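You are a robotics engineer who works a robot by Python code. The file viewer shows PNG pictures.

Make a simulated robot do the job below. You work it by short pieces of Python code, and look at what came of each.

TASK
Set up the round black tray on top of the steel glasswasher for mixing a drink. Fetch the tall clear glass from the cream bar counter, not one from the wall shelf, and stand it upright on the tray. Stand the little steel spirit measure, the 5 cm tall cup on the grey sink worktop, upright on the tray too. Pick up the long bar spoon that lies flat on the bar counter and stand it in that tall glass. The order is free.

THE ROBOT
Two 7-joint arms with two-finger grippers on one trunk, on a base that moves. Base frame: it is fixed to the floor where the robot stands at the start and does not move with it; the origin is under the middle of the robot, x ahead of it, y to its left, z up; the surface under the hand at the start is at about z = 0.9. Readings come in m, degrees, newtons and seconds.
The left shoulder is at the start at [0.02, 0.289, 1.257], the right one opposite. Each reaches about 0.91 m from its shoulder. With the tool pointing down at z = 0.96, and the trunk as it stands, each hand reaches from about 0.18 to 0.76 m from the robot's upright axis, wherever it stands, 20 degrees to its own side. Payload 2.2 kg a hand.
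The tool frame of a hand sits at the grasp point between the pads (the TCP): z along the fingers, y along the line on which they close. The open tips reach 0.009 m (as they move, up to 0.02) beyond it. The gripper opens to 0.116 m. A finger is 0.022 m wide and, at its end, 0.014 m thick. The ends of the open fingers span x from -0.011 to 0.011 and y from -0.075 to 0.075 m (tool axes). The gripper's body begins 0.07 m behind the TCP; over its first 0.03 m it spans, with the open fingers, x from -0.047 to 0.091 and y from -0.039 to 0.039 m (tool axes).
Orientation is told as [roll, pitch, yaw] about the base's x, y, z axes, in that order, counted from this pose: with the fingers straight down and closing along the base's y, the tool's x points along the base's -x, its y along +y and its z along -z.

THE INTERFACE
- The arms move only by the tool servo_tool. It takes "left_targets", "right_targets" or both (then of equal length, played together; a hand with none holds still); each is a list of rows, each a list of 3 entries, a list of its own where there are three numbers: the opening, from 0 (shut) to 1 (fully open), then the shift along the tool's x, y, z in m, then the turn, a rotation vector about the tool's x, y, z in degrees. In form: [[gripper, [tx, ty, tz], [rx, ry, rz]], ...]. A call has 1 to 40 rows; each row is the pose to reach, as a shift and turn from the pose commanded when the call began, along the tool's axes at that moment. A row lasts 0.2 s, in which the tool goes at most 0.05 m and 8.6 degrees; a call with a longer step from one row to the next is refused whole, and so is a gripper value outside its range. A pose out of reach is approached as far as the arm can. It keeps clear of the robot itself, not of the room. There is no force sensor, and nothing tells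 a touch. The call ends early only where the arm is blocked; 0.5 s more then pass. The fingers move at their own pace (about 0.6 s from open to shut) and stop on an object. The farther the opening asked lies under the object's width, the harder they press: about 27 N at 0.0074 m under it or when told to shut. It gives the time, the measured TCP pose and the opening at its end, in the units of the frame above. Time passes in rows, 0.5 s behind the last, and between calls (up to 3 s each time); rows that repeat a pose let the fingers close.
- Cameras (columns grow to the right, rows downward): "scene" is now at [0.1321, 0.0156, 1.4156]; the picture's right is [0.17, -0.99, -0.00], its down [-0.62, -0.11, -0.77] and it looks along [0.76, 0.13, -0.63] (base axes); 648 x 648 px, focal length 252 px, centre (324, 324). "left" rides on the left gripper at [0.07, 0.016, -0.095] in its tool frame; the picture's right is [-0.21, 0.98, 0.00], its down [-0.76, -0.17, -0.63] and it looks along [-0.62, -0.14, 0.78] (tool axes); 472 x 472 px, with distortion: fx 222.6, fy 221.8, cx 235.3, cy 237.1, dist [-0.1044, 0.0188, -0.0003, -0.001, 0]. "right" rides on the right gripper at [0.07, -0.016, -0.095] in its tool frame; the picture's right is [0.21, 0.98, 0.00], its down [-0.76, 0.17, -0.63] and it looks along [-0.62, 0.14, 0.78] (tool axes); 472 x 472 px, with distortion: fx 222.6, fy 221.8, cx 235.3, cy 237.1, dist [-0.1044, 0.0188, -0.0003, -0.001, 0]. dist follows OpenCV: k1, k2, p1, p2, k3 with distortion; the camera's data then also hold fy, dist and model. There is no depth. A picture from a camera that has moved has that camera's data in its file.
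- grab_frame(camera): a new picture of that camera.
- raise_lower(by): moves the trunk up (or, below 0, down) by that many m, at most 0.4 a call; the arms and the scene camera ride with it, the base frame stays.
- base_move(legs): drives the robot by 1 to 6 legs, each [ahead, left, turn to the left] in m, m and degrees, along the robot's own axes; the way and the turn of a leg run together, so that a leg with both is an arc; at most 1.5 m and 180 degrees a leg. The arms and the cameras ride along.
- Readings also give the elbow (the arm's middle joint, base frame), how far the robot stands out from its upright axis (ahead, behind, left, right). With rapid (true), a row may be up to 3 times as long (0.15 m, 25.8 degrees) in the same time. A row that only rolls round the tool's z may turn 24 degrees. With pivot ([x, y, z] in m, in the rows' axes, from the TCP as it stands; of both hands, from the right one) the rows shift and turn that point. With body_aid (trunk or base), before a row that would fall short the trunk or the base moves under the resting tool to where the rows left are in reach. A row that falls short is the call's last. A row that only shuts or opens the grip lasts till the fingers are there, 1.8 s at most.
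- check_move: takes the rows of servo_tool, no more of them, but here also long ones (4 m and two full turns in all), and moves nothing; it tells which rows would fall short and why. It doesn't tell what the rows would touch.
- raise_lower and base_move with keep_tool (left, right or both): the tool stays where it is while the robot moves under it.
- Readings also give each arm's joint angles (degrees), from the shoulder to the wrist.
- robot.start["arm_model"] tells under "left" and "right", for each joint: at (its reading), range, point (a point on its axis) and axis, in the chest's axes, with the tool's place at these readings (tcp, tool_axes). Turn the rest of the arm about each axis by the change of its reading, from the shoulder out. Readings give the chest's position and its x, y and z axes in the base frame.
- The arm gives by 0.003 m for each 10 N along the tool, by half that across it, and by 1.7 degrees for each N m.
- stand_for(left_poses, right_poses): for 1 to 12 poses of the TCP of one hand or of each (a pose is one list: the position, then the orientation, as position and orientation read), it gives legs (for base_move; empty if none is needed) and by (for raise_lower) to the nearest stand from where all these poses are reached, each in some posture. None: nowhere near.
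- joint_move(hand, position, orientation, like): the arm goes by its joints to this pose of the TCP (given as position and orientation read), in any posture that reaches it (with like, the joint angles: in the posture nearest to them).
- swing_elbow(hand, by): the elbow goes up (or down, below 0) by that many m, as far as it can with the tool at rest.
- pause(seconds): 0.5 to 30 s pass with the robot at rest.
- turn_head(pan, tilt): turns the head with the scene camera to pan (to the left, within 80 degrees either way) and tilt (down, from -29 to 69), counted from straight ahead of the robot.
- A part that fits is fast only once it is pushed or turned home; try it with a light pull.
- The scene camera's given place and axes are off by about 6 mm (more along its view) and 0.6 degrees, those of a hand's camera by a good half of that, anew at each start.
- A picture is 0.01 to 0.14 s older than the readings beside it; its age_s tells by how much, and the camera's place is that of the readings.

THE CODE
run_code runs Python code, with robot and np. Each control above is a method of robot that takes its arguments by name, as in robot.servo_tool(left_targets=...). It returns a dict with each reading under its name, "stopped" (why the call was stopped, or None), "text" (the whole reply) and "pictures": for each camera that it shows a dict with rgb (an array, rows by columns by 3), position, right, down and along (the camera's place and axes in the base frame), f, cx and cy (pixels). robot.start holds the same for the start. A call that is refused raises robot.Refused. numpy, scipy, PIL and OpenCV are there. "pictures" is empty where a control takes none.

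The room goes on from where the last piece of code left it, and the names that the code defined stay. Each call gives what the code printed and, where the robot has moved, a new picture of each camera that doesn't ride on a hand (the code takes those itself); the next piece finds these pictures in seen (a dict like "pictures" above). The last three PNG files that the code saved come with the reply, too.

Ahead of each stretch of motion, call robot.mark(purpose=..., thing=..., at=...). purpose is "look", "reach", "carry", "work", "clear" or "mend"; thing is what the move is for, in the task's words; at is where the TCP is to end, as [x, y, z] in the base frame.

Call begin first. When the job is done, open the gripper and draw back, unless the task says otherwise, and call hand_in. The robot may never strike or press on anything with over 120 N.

Request:
begin()

```text
The code runs in /workdir/runs/start0.
time_s: 0.0
left_position: [0.5369, 0.2107, 1.1895]
left_orientation: [0.0, -0.1, 0.0]
left_finger_gap: 0.1144
left_joint angles: [146.6, 5.2, 18.1, 90.4, -16.5, -59.5, 21.1]
left_elbow: [0.2449, 0.3116, 1.5413]
right_position: [0.3635, -0.1698, 1.2187]
right_orientation: [-0.1, 0.1, 0.0]
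right_finger_gap: 0.1144
right_joint angles: [167.8, 9.8, 28.2, 121.4, -17.9, -53.5, 37.2]
right_elbow: [0.124, -0.3366, 1.6043]
trunk travel left (down, up): [-0.4, 0.09]
robot x, y, heading: [0.001, -0.0018, 0.1]
stands out: [0.591, 0.274, 0.377, 0.406]
chest position: [0.0043, -0.0003, 1.2555]
chest axes: [[1.0, 0.0, -0.0035], [0.0, 1.0, -0.0001], [0.0035, 0.0001, 1.0]]
head pan, tilt: [9.9, 39.1]
at 0 s; pictures: scene
```

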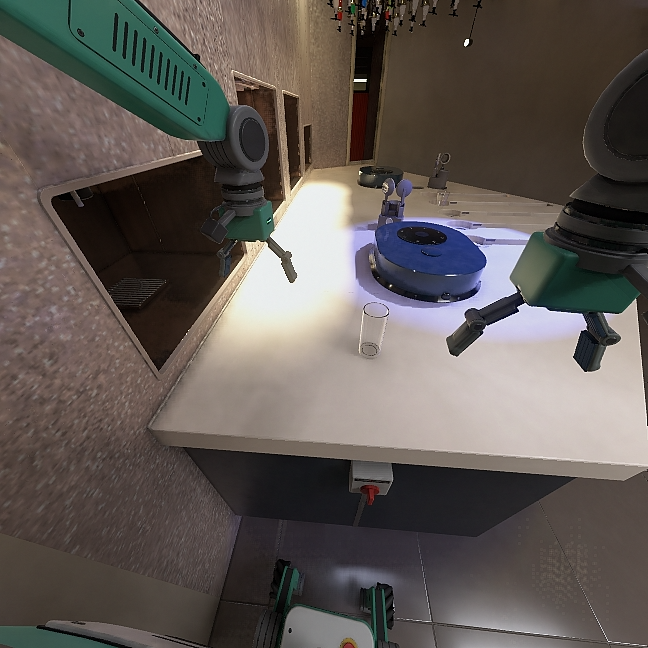

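```python
from PIL import Image
import json
s=robot.start
print(s.keys())
for k,v in s.items():
    if k not in('pictures','text'): print(k,v)
p=s['pictures']['scene']
print({k:v for k,v in p.items() if k!='rgb'})
Image.fromarray(p['rgb']).resize((1296,1296),Image.LANCZOS).save('s0.png')
l=robot.grab_frame(camera='left'); r=robot.grab_frame(camera='right')
Image.fromarray(l['pictures']['left']['rgb']).resize((944,944),Image.LANCZOS).save('l0.png')
Image.fromarray(r['pictures']['right']['rgb']).resize((944,944),Image.LANCZOS).save('r0.png')
print({k:v for k,v in l['pictures']['left'].items() if k!='rgb'})
```

```text
dict_keys(['stopped', 'text', 'time_s', 'left_position', 'left_orientation', 'left_finger_gap', 'left_joint angles', 'left_elbow', 'right_position', 'right_orientation', 'right_finger_gap', 'right_joint angles', 'right_elbow', 'trunk travel left (down, up)', 'robot x, y, heading', 'stands out', 'chest position', 'chest axes', 'head pan, tilt', 'pictures', 'arm_model'])
stopped None
time_s 0.0
left_position [0.5369, 0.2107, 1.1895]
left_orientation [0.0, -0.1, 0.0]
left_finger_gap 0.1144
left_joint angles [146.6, 5.2, 18.1, 90.4, -16.5, -59.5, 21.1]
left_elbow [0.2449, 0.3116, 1.5413]
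right_position [0.3635, -0.1698, 1.2187]
right_orientation [-0.1, 0.1, 0.0]
right_finger_gap 0.1144
right_joint angles [167.8, 9.8, 28.2, 121.4, -17.9, -53.5, 37.2]
right_elbow [0.124, -0.3366, 1.6043]
trunk travel left (down, up) [-0.4, 0.09]
robot x, y, heading [0.001, -0.0018, 0.1]
stands out [0.591, 0.274, 0.377, 0.406]
chest position [0.0043, -0.0003, 1.2555]
chest axes [[1.0, 0.0, -0.0035], [0.0, 1.0, -0.0001], [0.0035, 0.0001, 1.0]]
head pan, tilt [9.9, 39.1]
arm_model {'left': {'at': [146.6, 5.25, 18.11, 90.42, -16.46, -59.48, 21.1], 'range': [[-66.0, 170.0], [-23.0, 147.0], [-147.0, 147.0], [2.0, 144.0], [-164.0, 164.0], [-115.0, 115.0], [-172.0, 172.0]], 'point': [[0.0156, 0.2155, 0.0011], [0.0156, 0.2885, 0.0011], [0.0751, 0.2985, 0.0921], [0.2394, 0.3121, 0.2889], [0.3434, 0.2815, 0.2608], [0.5277, 0.2107, 0.1459], [0.5281, 0.2107, 0.0909]], 'axis': [[0.0, -1.0, -0.0001], [-0.8368, 0.0, 0.5475], [-0.5452, -0.0914, -0.8333], [0.2125, 0.9465, -0.2428], [-0.8069, 0.3101, 0.5028], [-0.36, -0.933, -0.0022], [-0.0062, 0.0, 1.0]], 'slides': [False, False, False, False, False, False, False], 'tcp': [0.529, 0.2107, -0.0617], 'tool_axes': [[-1.0, 0.0, -0.0062], [0.0, 1.0, 0.0], [0.0062, 0.0, -1.0]]}, 'right': {'at': [167.79, 9.78, 28.21, 121.35, -17.94, -53.49, 37.22], 'range': [[-66.0, 170.0], [-23.0, 147.0], [-147.0, 147.0], [2.0, 144.0], [-164.0, 164.0], [-115.0, 115.0], [-172.0, 172.0]], 'point': [[0.0156, -0.2157, 0.0011], [0.0156, -0.2887, 0.0011], [0.038, -0.3072, 0.1063], [0.1177, -0.3359, 0.3487], [0.2067, -0.2806, 0.3091], [0.3537, -0.1695, 0.1741], [0.3541, -0.1695, 0.1191]], 'axis': [[0.0, -1.0, -0.0001], [0.9781, 0.0, -0.208], [0.205, -0.1699, 0.9639], [-0.4312, 0.8684, 0.2448], [0.6437, 0.4862, -0.591], [0.605, -0.7962, 0.0039], [0.0062, -0.0001, -1.0]],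 'slides': [False, False, False, False, False, False, False], 'tcp': [0.355, -0.1696, -0.0335], 'tool_axes': [[-1.0, -0.0002, -0.0062], [-0.0002, 1.0, -0.0001], [0.0062, -0.0001, -1.0]]}}
{'position': array([0.1321, 0.0156, 1.4156]), 'right': array([ 1.721e-01, -9.851e-01, -5.000e-04]), 'down': array([-0.6245, -0.1087, -0.7734]), 'along': array([ 0.7618,  0.1334, -0.6339]), 'f': 252.2, 'cx': 324.0, 'cy': 324.0, 'age_s': 0.09}
{'position': array([0.4656, 0.2264, 1.2849]), 'right': array([ 0.2134,  0.977 , -0.0016]), 'down': array([ 0.7583, -0.1646,  0.6307]), 'along': array([ 0.6159, -0.1358, -0.776 ]), 'f': 222.6, 'cx': 235.3, 'cy': 237.1, 'fy': 221.8, 'dist': array([-0.1044,  0.0188, -0.0003, -0.001 ,  0.    ]), 'model': 'radial', 'age_s': 0.086}
at 0 s; pictures: s0.png, l0.png, r0.png
```

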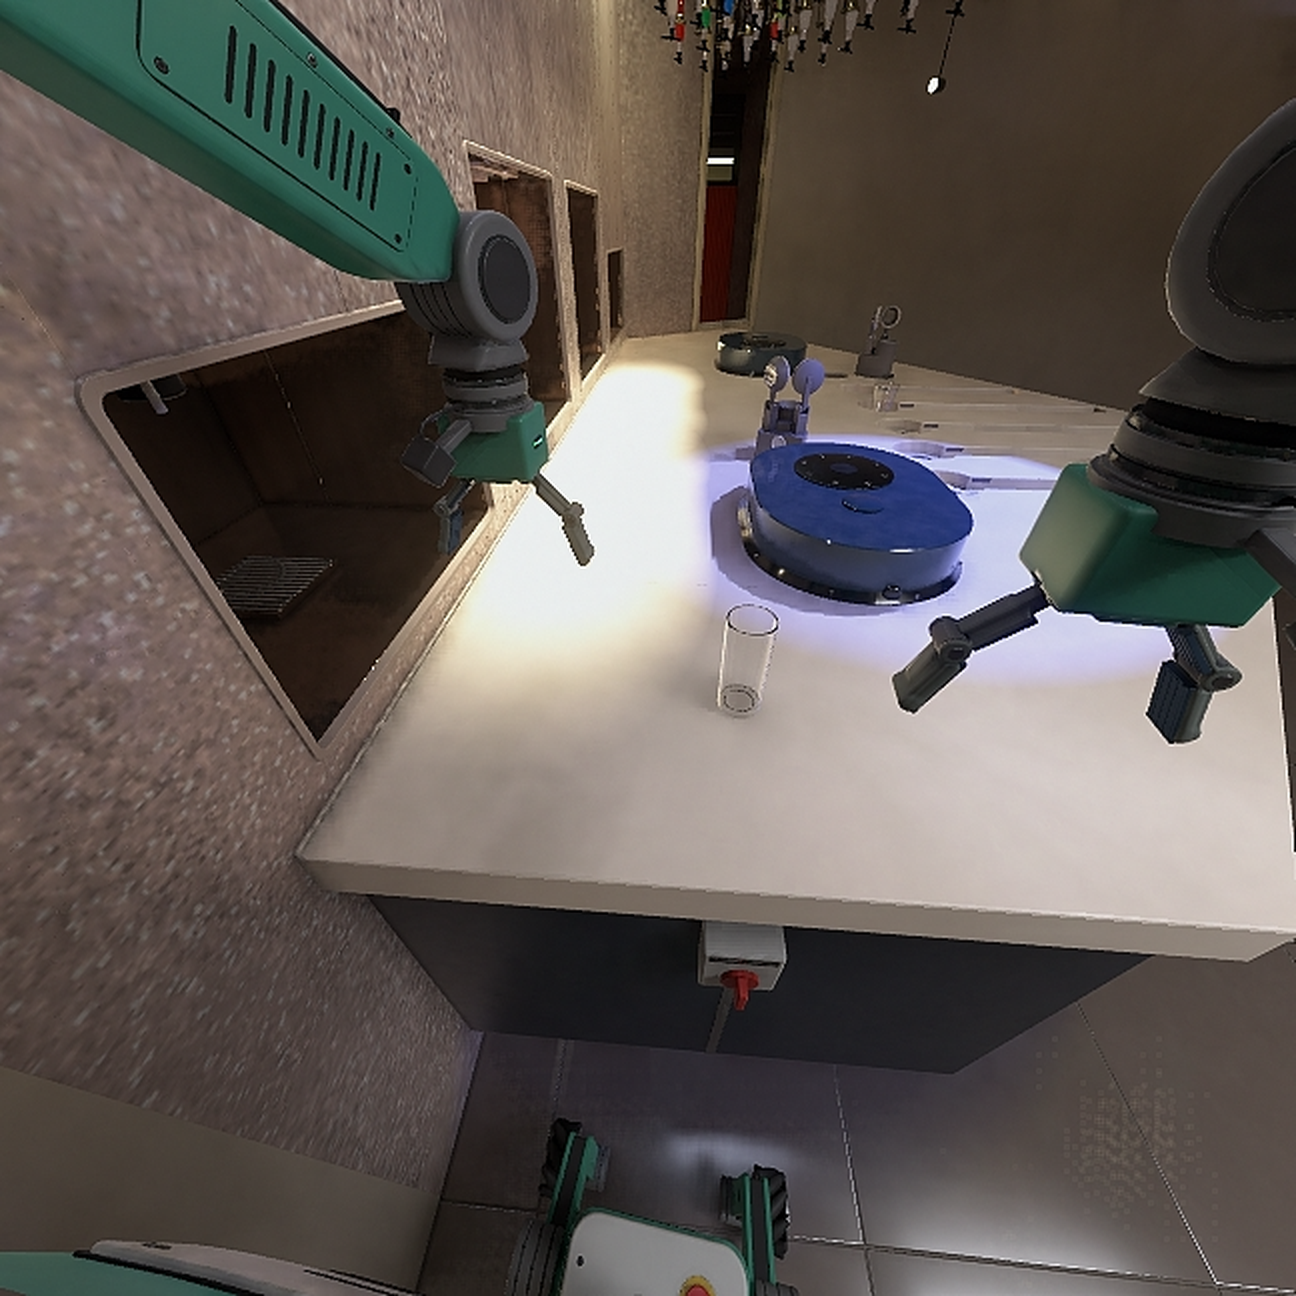

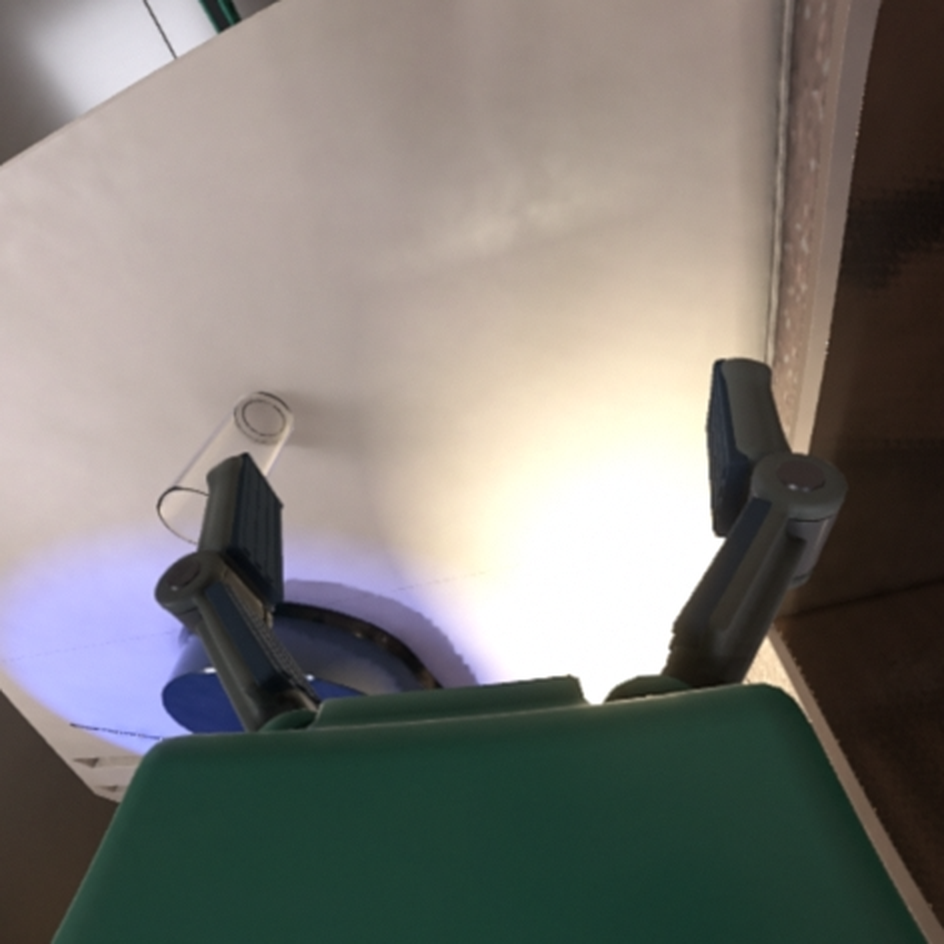

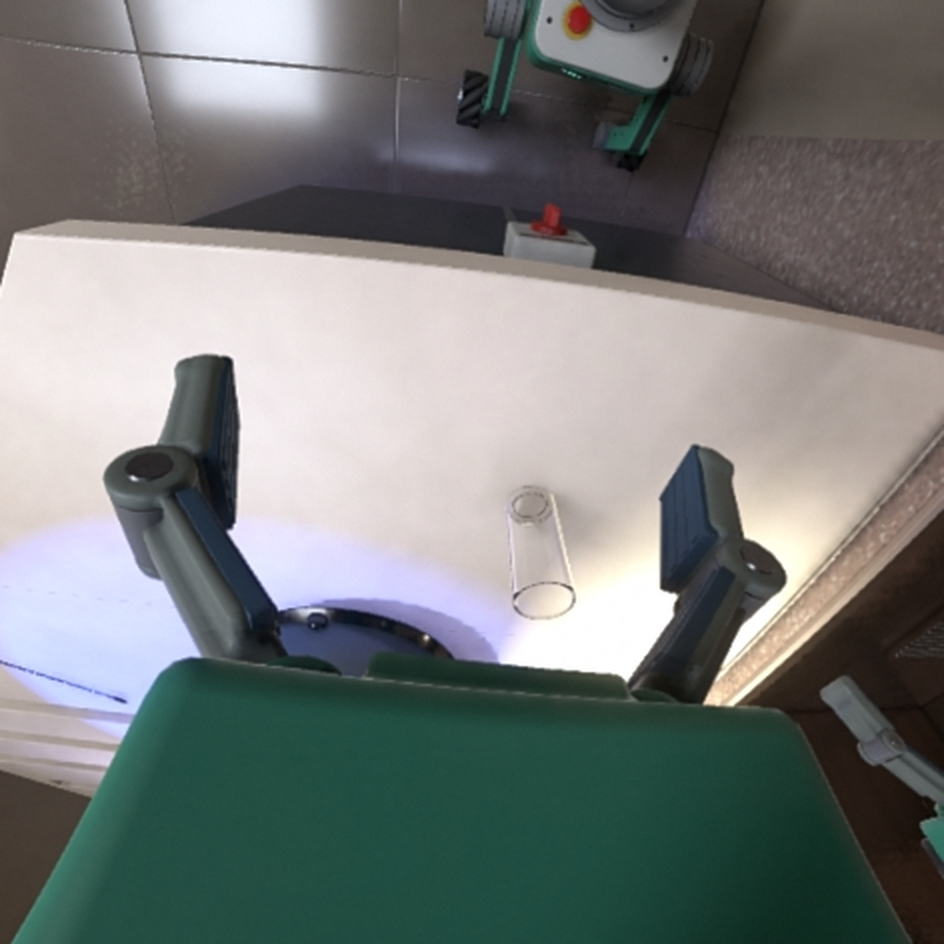

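```python
import cv2
P={}
P['s0']=robot.start['pictures']['scene']; P['l0']=l['pictures']['left']; P['r0']=r['pictures']['right']
def save(p,name,sc=2,crop=None,gamma=1.0):
    im=p['rgb'] if isinstance(p,dict) else p
    if gamma!=1.0: im=(255*(im/255.)**gamma).astype(np.uint8)
    I=Image.fromarray(im)
    if crop: I=I.crop(crop)
    I.resize((int(I.width*sc),int(I.height*sc)),Image.LANCZOS).save(name+'.png')
def ray(p,u,v):
    if 'dist' in p and p['dist'] is not None:
        K=np.array([[p['f'],0,p['cx']],[0,p.get('fy',p['f']),p['cy']],[0,0,1.]])
        x,y=cv2.undistortPointsIter(np.array([[[u,v]]],float),K,np.array(p['dist'],float),None,None,(3,50,1e-9))[0,0]
    else:
        x,y=(u-p['cx'])/p['f'],(v-p['cy'])/p['f']
    d=np.array(p['along'])+x*np.array(p['right'])+y*np.array(p['down'])
    return np.array(p['position'],float),d/np.linalg.norm(d)
def onz(p,u,v,z):
    o,d=ray(p,u,v); return o+d*(z-o[2])/d[2]
def proj(p,X):
    X=np.atleast_2d(np.array(X,float))-np.array(p['position'])
    z=X@p['along']; x=X@p['right']/z; y=X@p['down']/z
    if 'dist' in p and p['dist'] is not None:
        k1,k2,p1,p2,k3=p['dist']; r2=x*x+y*y; f=1+k1*r2+k2*r2*r2+k3*r2**3
        x,y=x*f+2*p1*x*y+p2*(r2+2*x*x), y*f+p1*(r2+2*y*y)+2*p2*x*y
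    return np.stack([p['cx']+p['f']*x,p['cy']+p.get('fy',p['f'])*y],1)
def tri(obs):
    A=np.zeros((3,3));b=np.zeros(3);R=[]
    for p,u,v in obs:
        o,d=ray(p,u,v);M=np.eye(3)-np.outer(d,d);A+=M;b+=M@o;R.append((o,M))
    X=np.linalg.solve(A,b)
    return X,[round(float(np.linalg.norm(M@(X-o))),4) for o,M in R]
def grab(c):
    return robot.grab_frame(camera=c)['pictures'][c]
def show(r):
    print({k:v for k,v in r.items() if k not in('pictures','text')})
np.set_printoptions(precision=4,suppress=True)
print('glass base',tri([(P['s0'],369.5,349.5),(P['l0'],131.5,209),(P['r0'],265.2,252.5)]))
print('glass top',tri([(P['s0'],376,310),(P['r0'],272,300)]))
robot.mark(purpose='look',thing='bar spoon, glasswasher and sink worktop',at=robot.start['right_position'])
r=robot.turn_head(pan=-60,tilt=28); show(r)
P['s1']=grab('scene'); save(P['s1'],'s1',gamma=0.75)
```

```text
glass base (array([ 0.6494, -0.0275,  0.9087]), [0.0041, 0.0017, 0.003])
glass top (array([ 0.6623, -0.025 ,  1.0393]), [0.0003, 0.0003])
{'stopped': None, 'time_s': 1.8, 'left_position': [0.5368, 0.2103, 1.1896], 'left_orientation': [0.0, 0.0, 0.0], 'left_finger_gap': 0.1144, 'left_joint angles': [146.6, 5.2, 18.1, 90.4, -16.4, -59.6, 21.1], 'left_elbow': [0.2449, 0.3116, 1.5413], 'right_position': [0.3639, -0.17, 1.2183], 'right_orientation': [-0.1, 0.2, 0.0], 'right_finger_gap': 0.1144, 'right_joint angles': [167.7, 9.8, 28.2, 121.3, -17.9, -53.5, 37.2], 'right_elbow': [0.1241, -0.337, 1.6043], 'trunk travel left (down, up)': [-0.4, 0.09], 'robot x, y, heading': [0.001, -0.0018, 0.1], 'stands out': [0.591, 0.274, 0.376, 0.406], 'chest position': [0.0043, -0.0004, 1.2555], 'chest axes': [[1.0, 0.0, -0.0035], [0.0, 1.0, 0.0], [0.0035, 0.0, 1.0]], 'head pan, tilt': [-60.0, 28.1]}
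at 2 s; pictures: scene, s1.png
```

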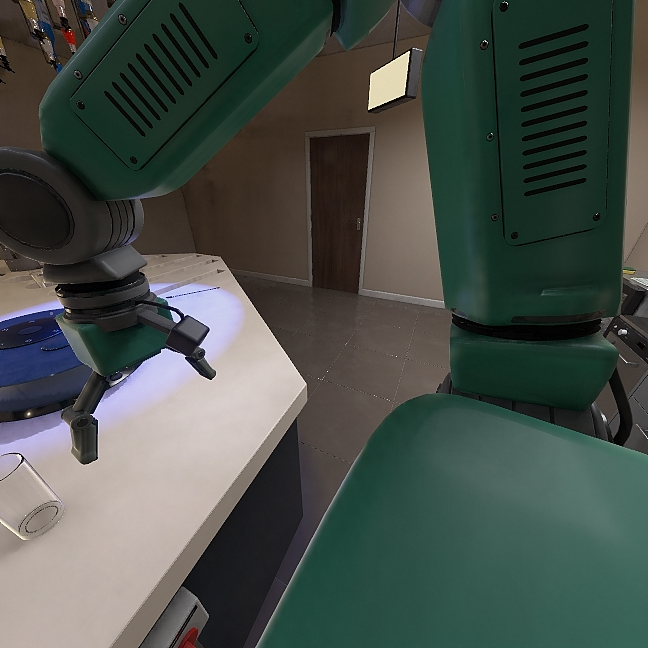

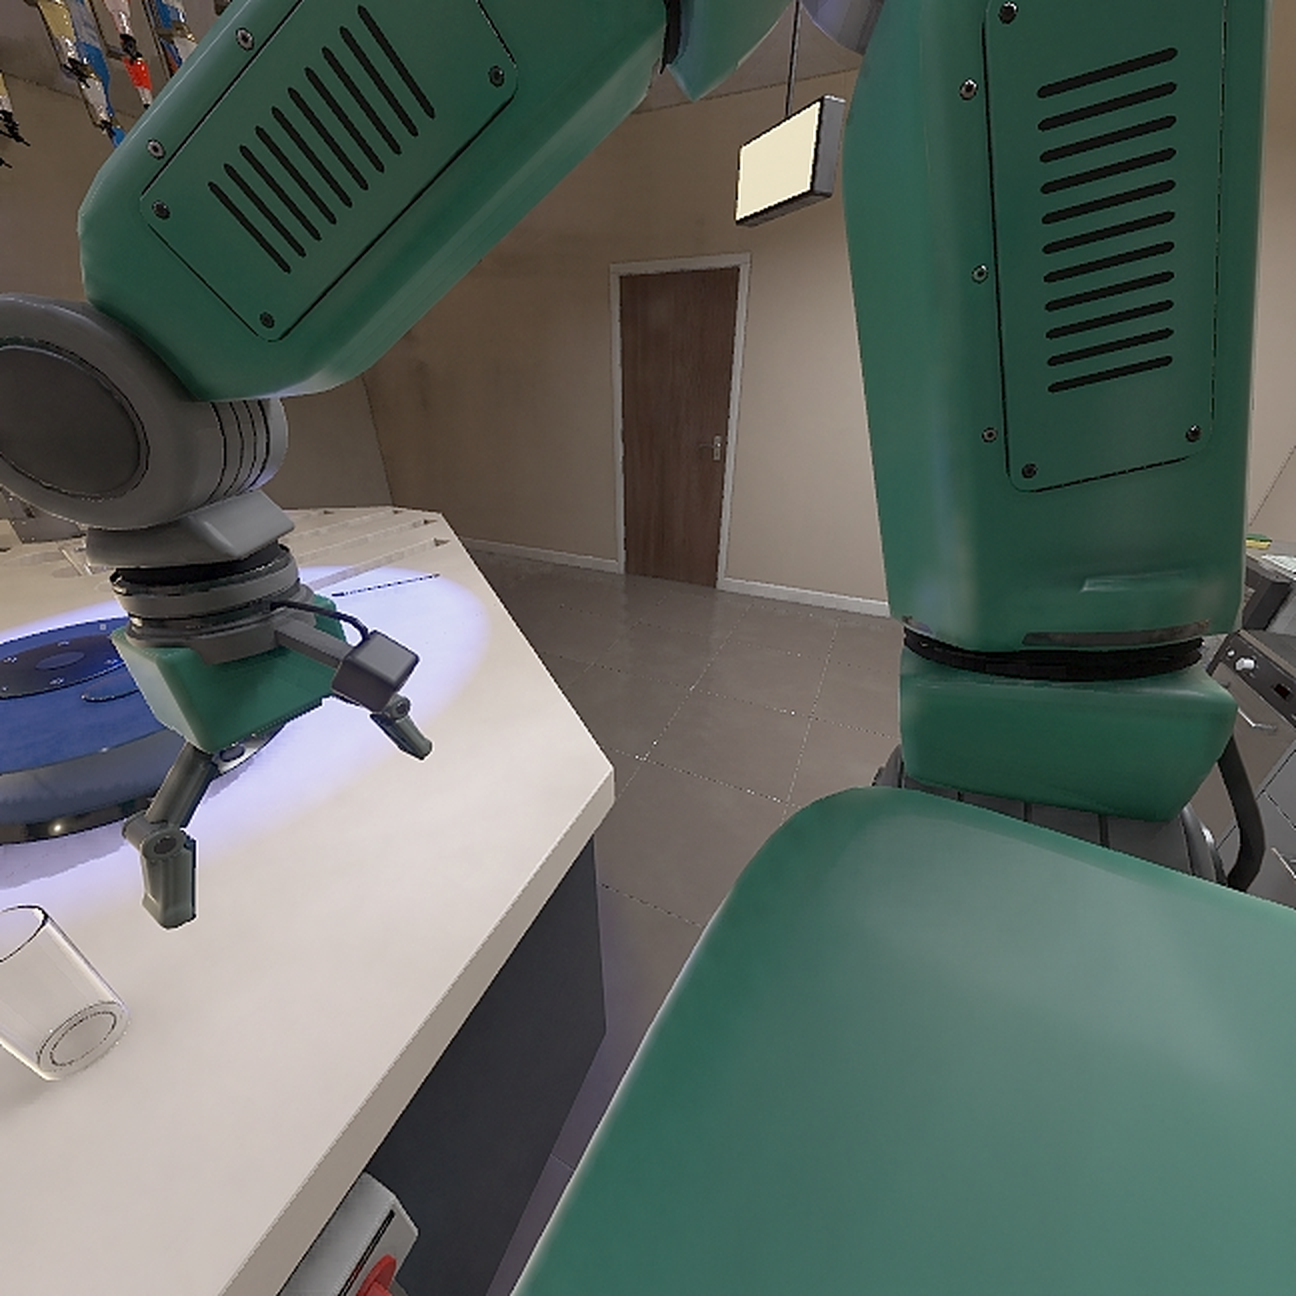

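```python
save(P['s1'],'s1c',sc=8,crop=(140,260,260,330))
r=robot.turn_head(pan=-80,tilt=22)
P['s2']=grab('scene'); save(P['s2'],'s2',gamma=0.75)
for n,(u,v) in {'spoon a':(166,297),'spoon b':(219,287.5),'corner':(307,384),'far corner':(221,257)}.items(): print(n,onz(P['s1'],u,v,0.9))
for n,(u,v) in {'cornerL':(148,428),'cornerR':(647,465),'wall':(315,170)}.items(): print(n,onz(P['s0'],u,v,0.9))
for n,(u,v) in {'cab L':(240,516),'cab R':(476,536),'wall':(208,647),'wall2':(220,597)}.items(): print(n,onz(P['s0'],u,v,0.0))
```

```text
spoon a [ 1.5103 -0.7783  0.9   ]
spoon b [ 1.382  -1.0326  0.9   ]
corner [ 0.4376 -0.5793  0.9   ]
far corner [ 2.0072 -1.5752  0.9   ]
cornerL [0.3401 0.4357 0.9   ]
cornerR [ 0.438 -0.559  0.9  ]
wall [3.7593 0.7651 0.9   ]
cab L [0.3973 0.4542 0.    ]
cab R [ 0.5075 -0.5925  0.    ]
wall [0.03   0.4054 0.    ]
wall2 [0.1464 0.4217 0.    ]
at 3 s; pictures: scene, s1c.png, s2.png
```

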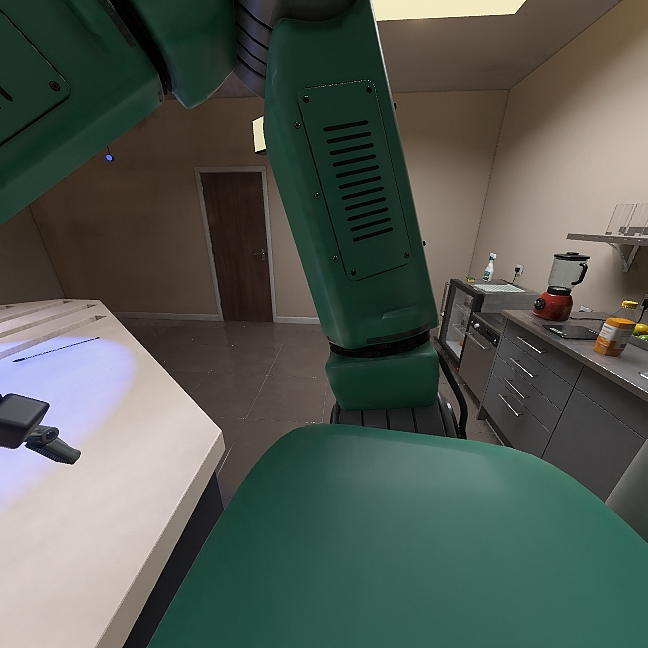

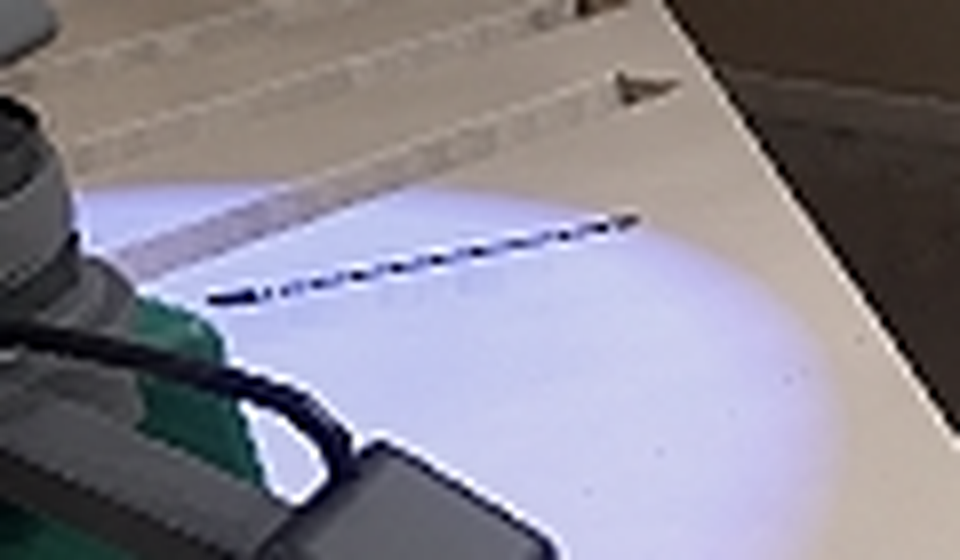

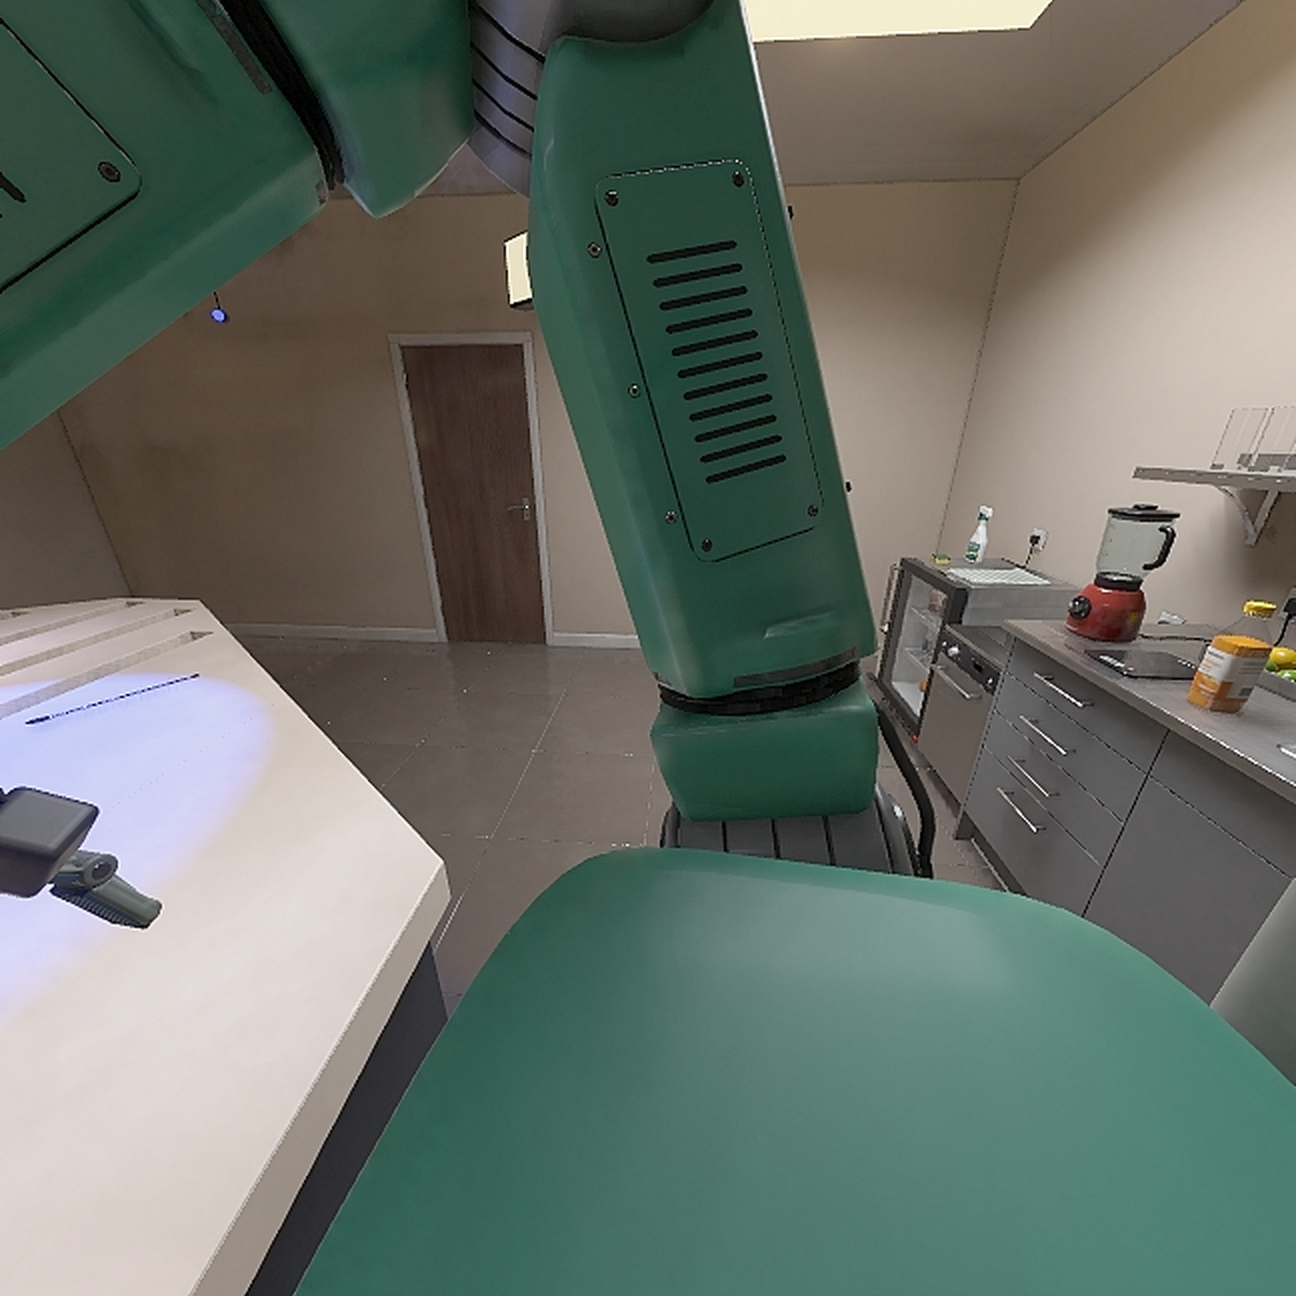

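```python
p=P['s2']
print({k:v for k,v in p.items() if k!='rgb'})
save(p,'s2c',sc=5,crop=(420,220,648,480),gamma=0.75)
for n,(u,v,z) in {'worktop front corner':(502,311,0.9),'worktop front near':(647,390,0.9),'cab foot':(479,419,0),'gw foot':(460,372,0.0),'gw foot2':(479,401,0.0),'fridge foot':(438,340,0),'door L':(222,321,0),'door R':(275,322,0),'room corner':(66,298,0),'spoon a':(13,361,0.9),'spoon b':(99,338,0.9),'corner':(222,431,0.9),'far corner':(100,300,0.9)}.items(): print(n,onz(p,u,v,z))
save(P['s0'],'s0c',sc=10,crop=(340,285,410,370))
```

```text
{'position': array([ 0.0605, -0.0967,  1.4441]), 'right': array([-0.9846, -0.1749,  0.0034]), 'down': array([-0.0689,  0.37  , -0.9265]), 'along': array([ 0.1607, -0.9124, -0.3764]), 'f': 252.2, 'cx': 324.0, 'cy': 324.0, 'age_s': 0.099}
worktop front corner [-0.8245 -1.8561  0.9   ]
worktop front near [-0.9297 -1.0172  0.9   ]
cab foot [-0.8786 -1.8547  0.    ]
gw foot [-0.9444 -2.551   0.    ]
gw foot2 [-0.9623 -2.0896  0.    ]
fridge foot [-0.901  -3.3203  0.    ]
door L [ 2.2645 -3.4281  0.    ]
door R [ 1.4375 -3.5393  0.    ]
room corner [ 6.0278 -4.0153  0.    ]
spoon a [ 1.4981 -0.7734  0.9   ]
spoon b [ 1.3679 -1.0259  0.9   ]
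corner [ 0.4344 -0.58    0.9   ]
far corner [ 2.0067 -1.5768  0.9   ]
at 3 s; pictures: s2c.png, s0c.png
```

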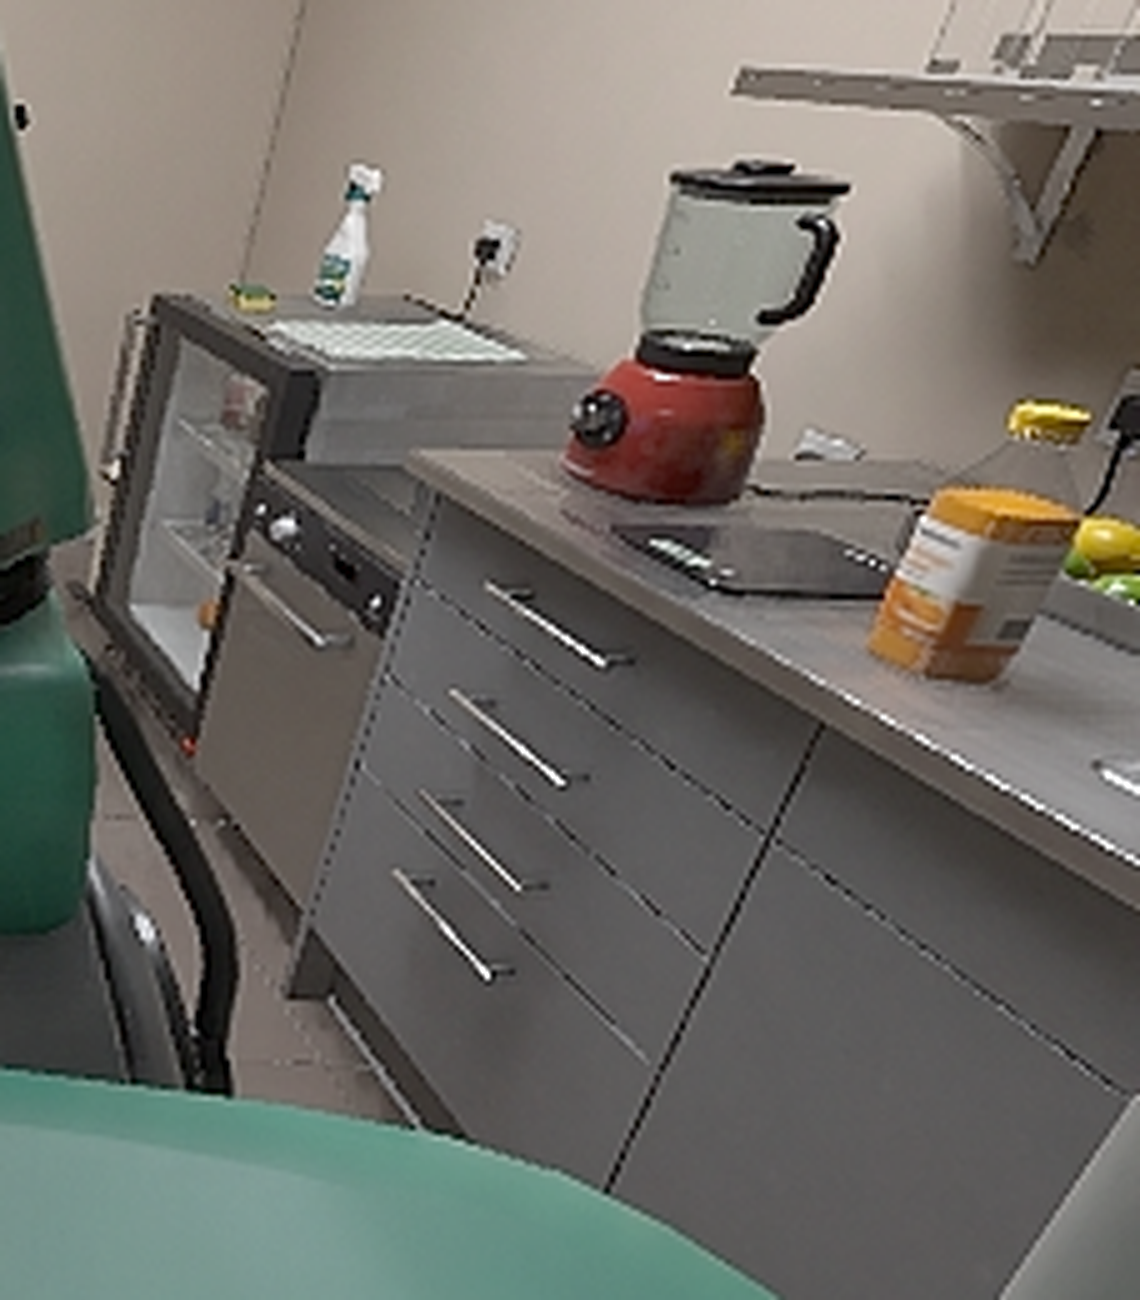

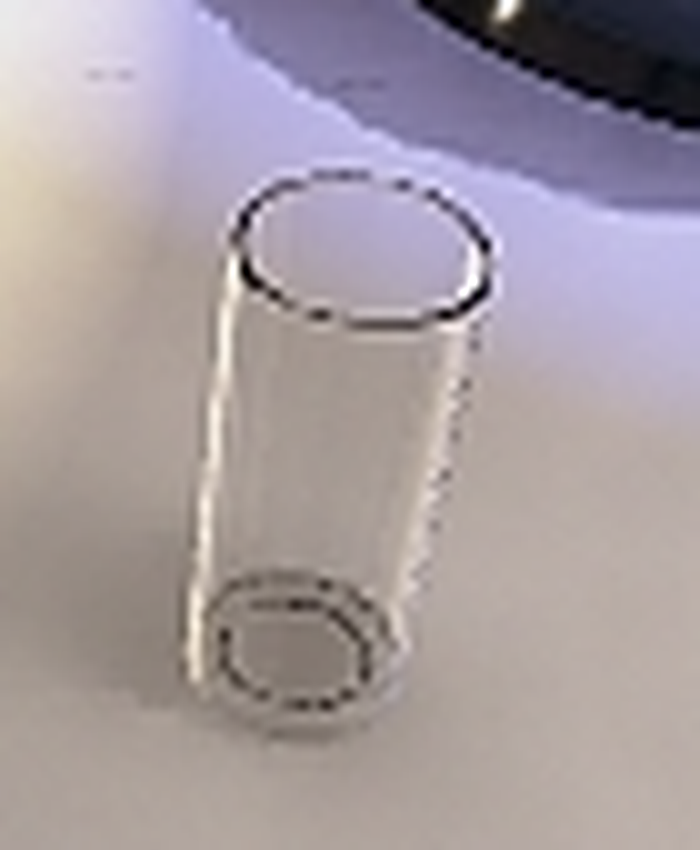

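```python
save(P['r0'],'a',sc=10,crop=(240,232,305,320))
save(P['l0'],'b',sc=10,crop=(68,185,158,280))
save(P['s1'],'c',sc=10,crop=(0,445,75,550))
```

```text
at 3 s; pictures: a.png, b.png, c.png
```

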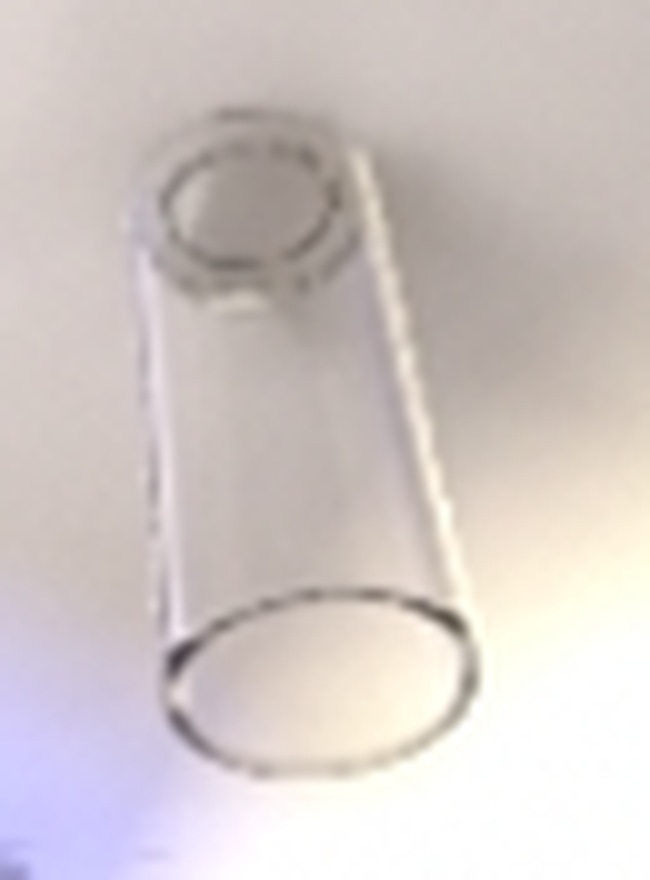

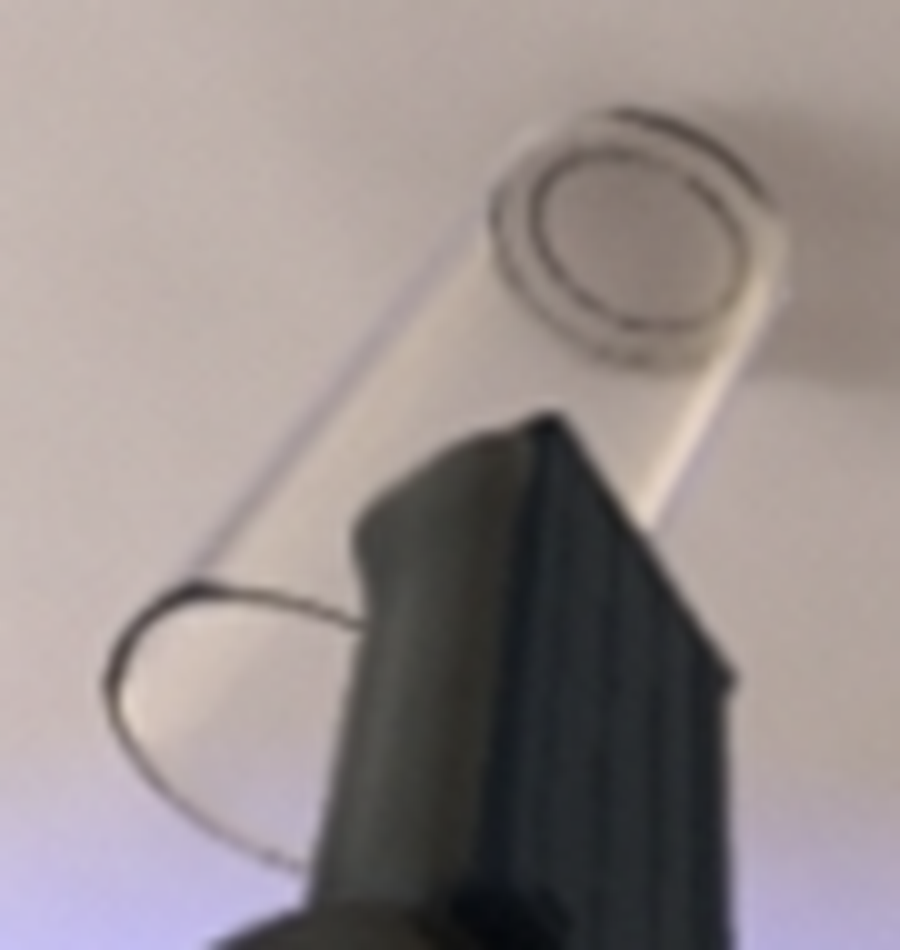

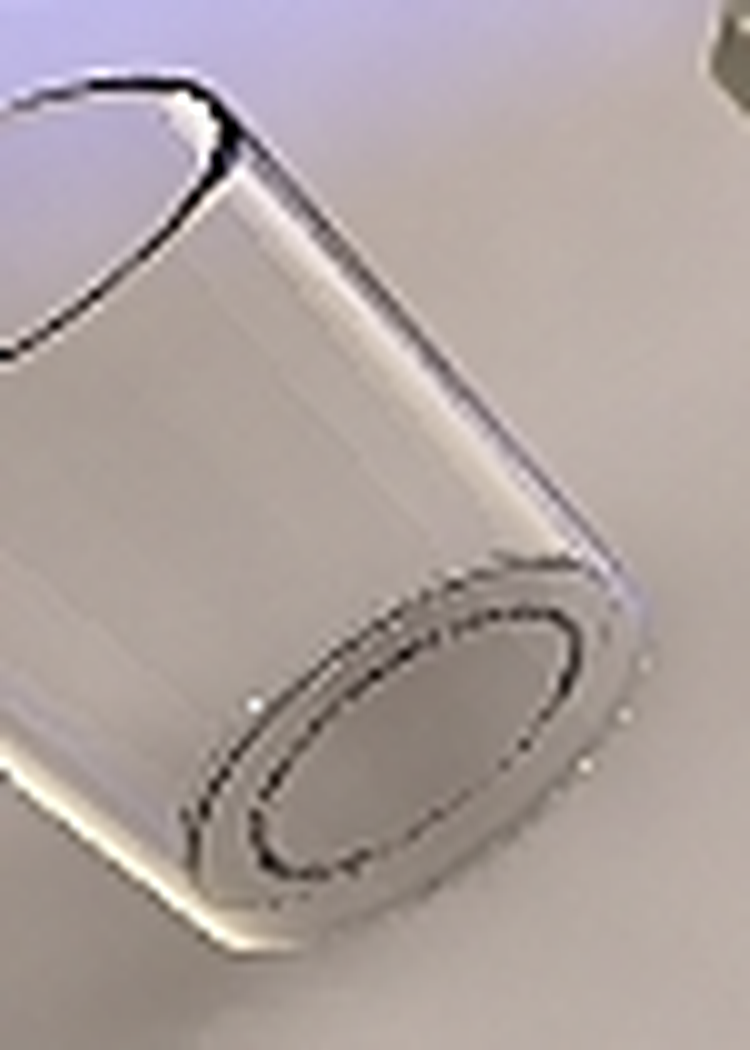

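```python
from scipy.optimize import least_squares
from scipy.spatial.transform import Rotation as Rot, Slerp
def cp(pts,x0,y0,sc): return [(x0+x/sc-0.5,y0+y/sc-0.5) for x,y in pts]
def fitcircle(obs,x0,fixz=None):
    rays=[ray(p,u,v) for p,pts in obs for u,v in pts]
    def res(x):
        z=x[2] if fixz is None else fixz
        return [np.linalg.norm((o+d*(z-o[2])/d[2])[:2]-x[:2])-x[3] for o,d in rays]
    s=least_squares(res,x0); return s.x,np.std(s.fun)
rim=[(P['r0'],cp([(170,680),(230,615),(330,593),(430,608),(475,665),(420,748),(310,773),(210,752)],240,232,10)),
     (P['l0'],cp([(360,628),(270,598),(190,592),(130,630),(110,690),(160,785),(270,857)],68,185,10)),
     (P['s0'],cp([(236,245),(270,195),(340,175),(430,195),(488,262),(460,310),(390,325),(300,310),(250,280)],340,285,10)),
     (P['s1'],cp([(20,103),(120,82),(200,90),(230,140),(180,215),(100,290),(10,352)],0,445,10))]
print('rim all',fitcircle(rim,[0.66,-0.025,1.04,0.03]))
print('rim hands',fitcircle(rim[:2],[0.66,-0.025,1.04,0.03]))
ring=[(P['r0'],cp([(163,215),(195,165),(260,148),(320,165),(338,205),(300,250),(230,267),(180,250)],240,232,10)),
      (P['l0'],cp([(535,215),(560,167),(620,153),(700,185),(748,260),(715,315),(640,326),(570,285)],68,185,10)),
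      (P['s0'],cp([(222,645),(255,607),(305,603),(355,622),(369,660),(345,698),(300,706),(245,688)],340,285,10)),
      (P['s1'],cp([(257,835),(300,745),(400,660),(500,613),(575,635),(560,705),(460,800),(350,865),(285,875)],0,445,10))]
print('ring all',fitcircle(ring,[0.66,-0.025,0.9,0.02]))
print('ring hands',fitcircle(ring[:2],[0.66,-0.025,0.9,0.02]))
for o in rim: print(fitcircle([o],[0.66,-0.025,1.04,0.03],fixz=1.045))
for o in ring: print(fitcircle([o],[0.66,-0.025,1.04,0.03],fixz=0.905))
R0=np.diag([-1.,1,-1])
def Rof(o): return Rot.from_euler('xyz',o,degrees=True).as_matrix()@R0
def ori(R): return Rot.from_matrix(R@R0.T).as_euler('xyz',degrees=True)
S={}
def upd(r):
    S.update({k:v for k,v in r.items() if k not in('pictures',)}); return r
upd(r)
def pose(h): return np.array(S[h+'_position'],float),Rof(S[h+'_orientation'])
def torows(h,path,base=None):
    p0,Rr=base if base is not None else pose(h)
    return [[float(g),[float(x) for x in Rr.T@(np.array(p)-p0)],[float(x) for x in Rot.from_matrix(Rr.T@R).as_rotvec(degrees=True)]] for g,p,R in path]
Rg=Rof([0,-45,20]); print(Rg)
G=np.array([0.658,-0.026,1.0])
c=robot.check_move(right_targets=torows('right',[(1,G-0.12*Rg[:,2],Rg),(1,G,Rg),(1,G+[0,0,0.08],Rg)])); print(c['text'])
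```

```text
rim all (array([ 0.6517, -0.0286,  1.0488,  0.0324]), np.float64(0.002621026580470238))
rim hands (array([ 0.6503, -0.0312,  1.0495,  0.0313]), np.float64(0.0006115056525947658))
ring all (array([ 0.6513, -0.0296,  0.9062,  0.0211]), np.float64(0.0029390301921754895))
ring hands (array([ 0.6506, -0.0309,  0.9053,  0.0214]), np.float64(0.0011324066010186288))
(array([ 0.6559, -0.0284,  1.0388,  0.0321]), np.float64(0.00043026090658729234))
(array([ 0.6541, -0.0364, -0.1923,  0.0317]), np.float64(0.00048489559026140567))
(array([ 0.6563, -0.0235,  1.04  ,  0.0315]), np.float64(0.0005729351596085895))
(array([ 0.6572, -0.0328,  1.04  ,  0.0307]), np.float64(0.0003917770265510716))
(array([ 0.6521, -0.0312,  1.04  ,  0.0214]), np.float64(0.0007141709822200771))
(array([ 0.6494, -0.0305,  1.0398,  0.0213]), np.float64(0.00036357410652246714))
(array([ 0.6541, -0.0231,  1.0572,  0.0211]), np.float64(0.0005323721023773005))
(array([ 0.6536, -0.0329,  1.0591,  0.0206]), np.float64(0.000524089728607312))
[[-0.6645 -0.342   0.6645]
 [-0.2418  0.9397  0.2418]
 [-0.7071 -0.     -0.7071]]
every row is in reach
at 3 s; pictures: scene
```

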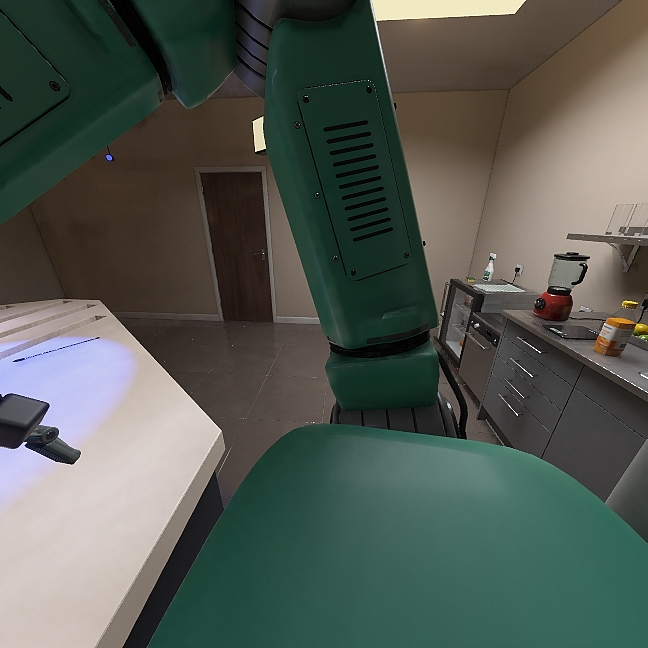

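```python
def smooth_path(start,wps,vmax=0.042,wmax=7.5,blend=0.04,ease=True,vend=None,rollmax=None):
    """start/wps: (g,p,R). Rounded corners, eased ends; returns rows (g,p,R)."""
    pts=[start]+list(wps)
    # dense polyline, parameter s in 'rows at full speed'
    ss=[0];
    for a,b in zip(pts[:-1],pts[1:]):
        d=np.linalg.norm(np.array(b[1])-a[1]); w=np.degrees(np.linalg.norm(Rot.from_matrix(a[2].T@b[2]).as_rotvec()))
        ss.append(ss[-1]+max(d/vmax,w/wmax,1e-3))
    ss=np.array(ss); T=ss[-1]
    sl=Slerp(ss,Rot.from_matrix([q[2] for q in pts]))
    Pp=np.array([q[1] for q in pts],float); Gg=np.array([q[0] for q in pts],float)
    def raw(s):
        s=np.clip(s,0,T); return np.stack([np.interp(s,ss,Pp[:,i]) for i in range(3)],-1), sl(s)
    def at(s):
        h=min(blend/vmax,s,T-s)
        if h<1e-6 or len(pts)==2:
            p,r=raw(np.array([s])); return p[0],r[0].as_matrix()
        p,r=raw(np.linspace(s-h,s+h,9)); return p.mean(0),r.mean().as_matrix()
    ea=1.5 if ease else 0.0; eb=(vend if vend is not None else 2.0) if ease else 0.0
    n=int(np.ceil(T+(ea+eb)/2)); n=max(n,1)
    t=np.linspace(0,n,n*50+1)
    v=np.ones_like(t)
    if ease: v=np.minimum(1,np.minimum(t/ea,(n-t)/eb))
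    c=np.concatenate([[0],np.cumsum((v[1:]+v[:-1])/2)]); c=c/c[-1]*T
    out=[]
    for k in range(1,n+1):
        s=c[k*50]; p,R=at(s); out.append((float(np.interp(s,ss,Gg)),p,R))
    return out
GR={'left':1.0,'right':1.0}
def cur(h):
    p,R=pose(h); return (GR[h],p,R)
def brief(r):
    print('stopped:',r['stopped'],'t',r.get('time_s'))
    for h in('left','right'): print(' ',h,r[h+'_position'],r[h+'_orientation'],'gap',r[h+'_finger_gap'],'q',r[h+'_joint angles'],'elbow',r[h+'_elbow'])
    print('  base',r['robot x, y, heading'],'out',r['stands out'],'chest z',r['chest position'][2],'head',r['head pan, tilt'])
def run(left=None,right=None,**kw):
    n=max(len(left or []),len(right or [])); a={}
    for h,path in(('left',left),('right',right)):
        if path:
            path=list(path)+[path[-1]]*(n-len(path)); a[h+'_targets']=torows(h,path)
    r=upd(robot.servo_tool(**a,**kw))
    for h,path in(('left',left),('right',right)):
        if path: GR[h]=path[-1][0]
    brief(r); return r
def chk(h,path):
    c=robot.check_move(**{h+'_targets':torows(h,path)}); print(c['text']); return c
def overlay(p,name,circles=(),points=(),lines=(),sc=3,crop=None,gamma=1.0):
    im=p['rgb']
    if gamma!=1.0: im=(255*(im/255.)**gamma).astype(np.uint8)
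    x0,y0,x1,y1=crop or (0,0,im.shape[1],im.shape[0])
    im=np.ascontiguousarray(np.array(Image.fromarray(im).crop((x0,y0,x1,y1)).resize((int((x1-x0)*sc),int((y1-y0)*sc)),Image.LANCZOS)))
    f=lambda X:((proj(p,X)+0.5-[x0,y0])*sc)
    for c,rad in circles:
        a=np.linspace(0,2*np.pi,37)[:-1]
        for q in f(np.array(c)+rad*np.stack([np.cos(a),np.sin(a),0*a],1)): cv2.circle(im,tuple(int(round(x)) for x in q),1,(255,0,0),-1)
    for X in points: cv2.drawMarker(im,tuple(int(round(x)) for x in f(X)[0]),(0,255,0),cv2.MARKER_CROSS,12,1)
    for A,B in lines:
        for q in f(np.linspace(A,B,25)): cv2.circle(im,tuple(int(round(x)) for x in q),1,(255,255,0),-1)
    Image.fromarray(im).save(name+'.png')
G=np.array([0.651,-0.031,1.008]); Rg=Rof([0,-45,20])
robot.mark(purpose='reach',thing='tall clear glass',at=G.tolist())
upd(robot.turn_head(pan=-10,tilt=38))
path=smooth_path(cur('right'),[(1,G-0.11*Rg[:,2],Rg)])
print(len(path)); run(right=path)
P['r1']=grab('right'); P['s3']=grab('scene')
overlay(P['r1'],'a',circles=[([0.651,-0.031,1.05],0.0315),([0.651,-0.031,0.905],0.0213)],sc=2.5)
```

```text
9
stopped: None t 8.5
  left [0.5368, 0.2107, 1.1896] [0.0, 0.0, 0.0] gap 0.1144 q [146.8, 5.3, 18.1, 90.7, -16.4, -59.4, 21.2] elbow [0.2435, 0.3136, 1.5463]
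  right [0.5793, -0.0562, 1.0877] [0.1, -45.1, 20.0] gap 0.1144 q [128.7, 9.1, 39.6, 109.9, -129.4, -33.1, 108.9] elbow [0.3153, -0.3282, 1.4664]
  base [0.001, -0.0018, 0.1] out [0.617, 0.274, 0.377, 0.397] chest z 1.2554 head [-10.0, 38.0]
at 9 s; pictures: scene, a.png
```

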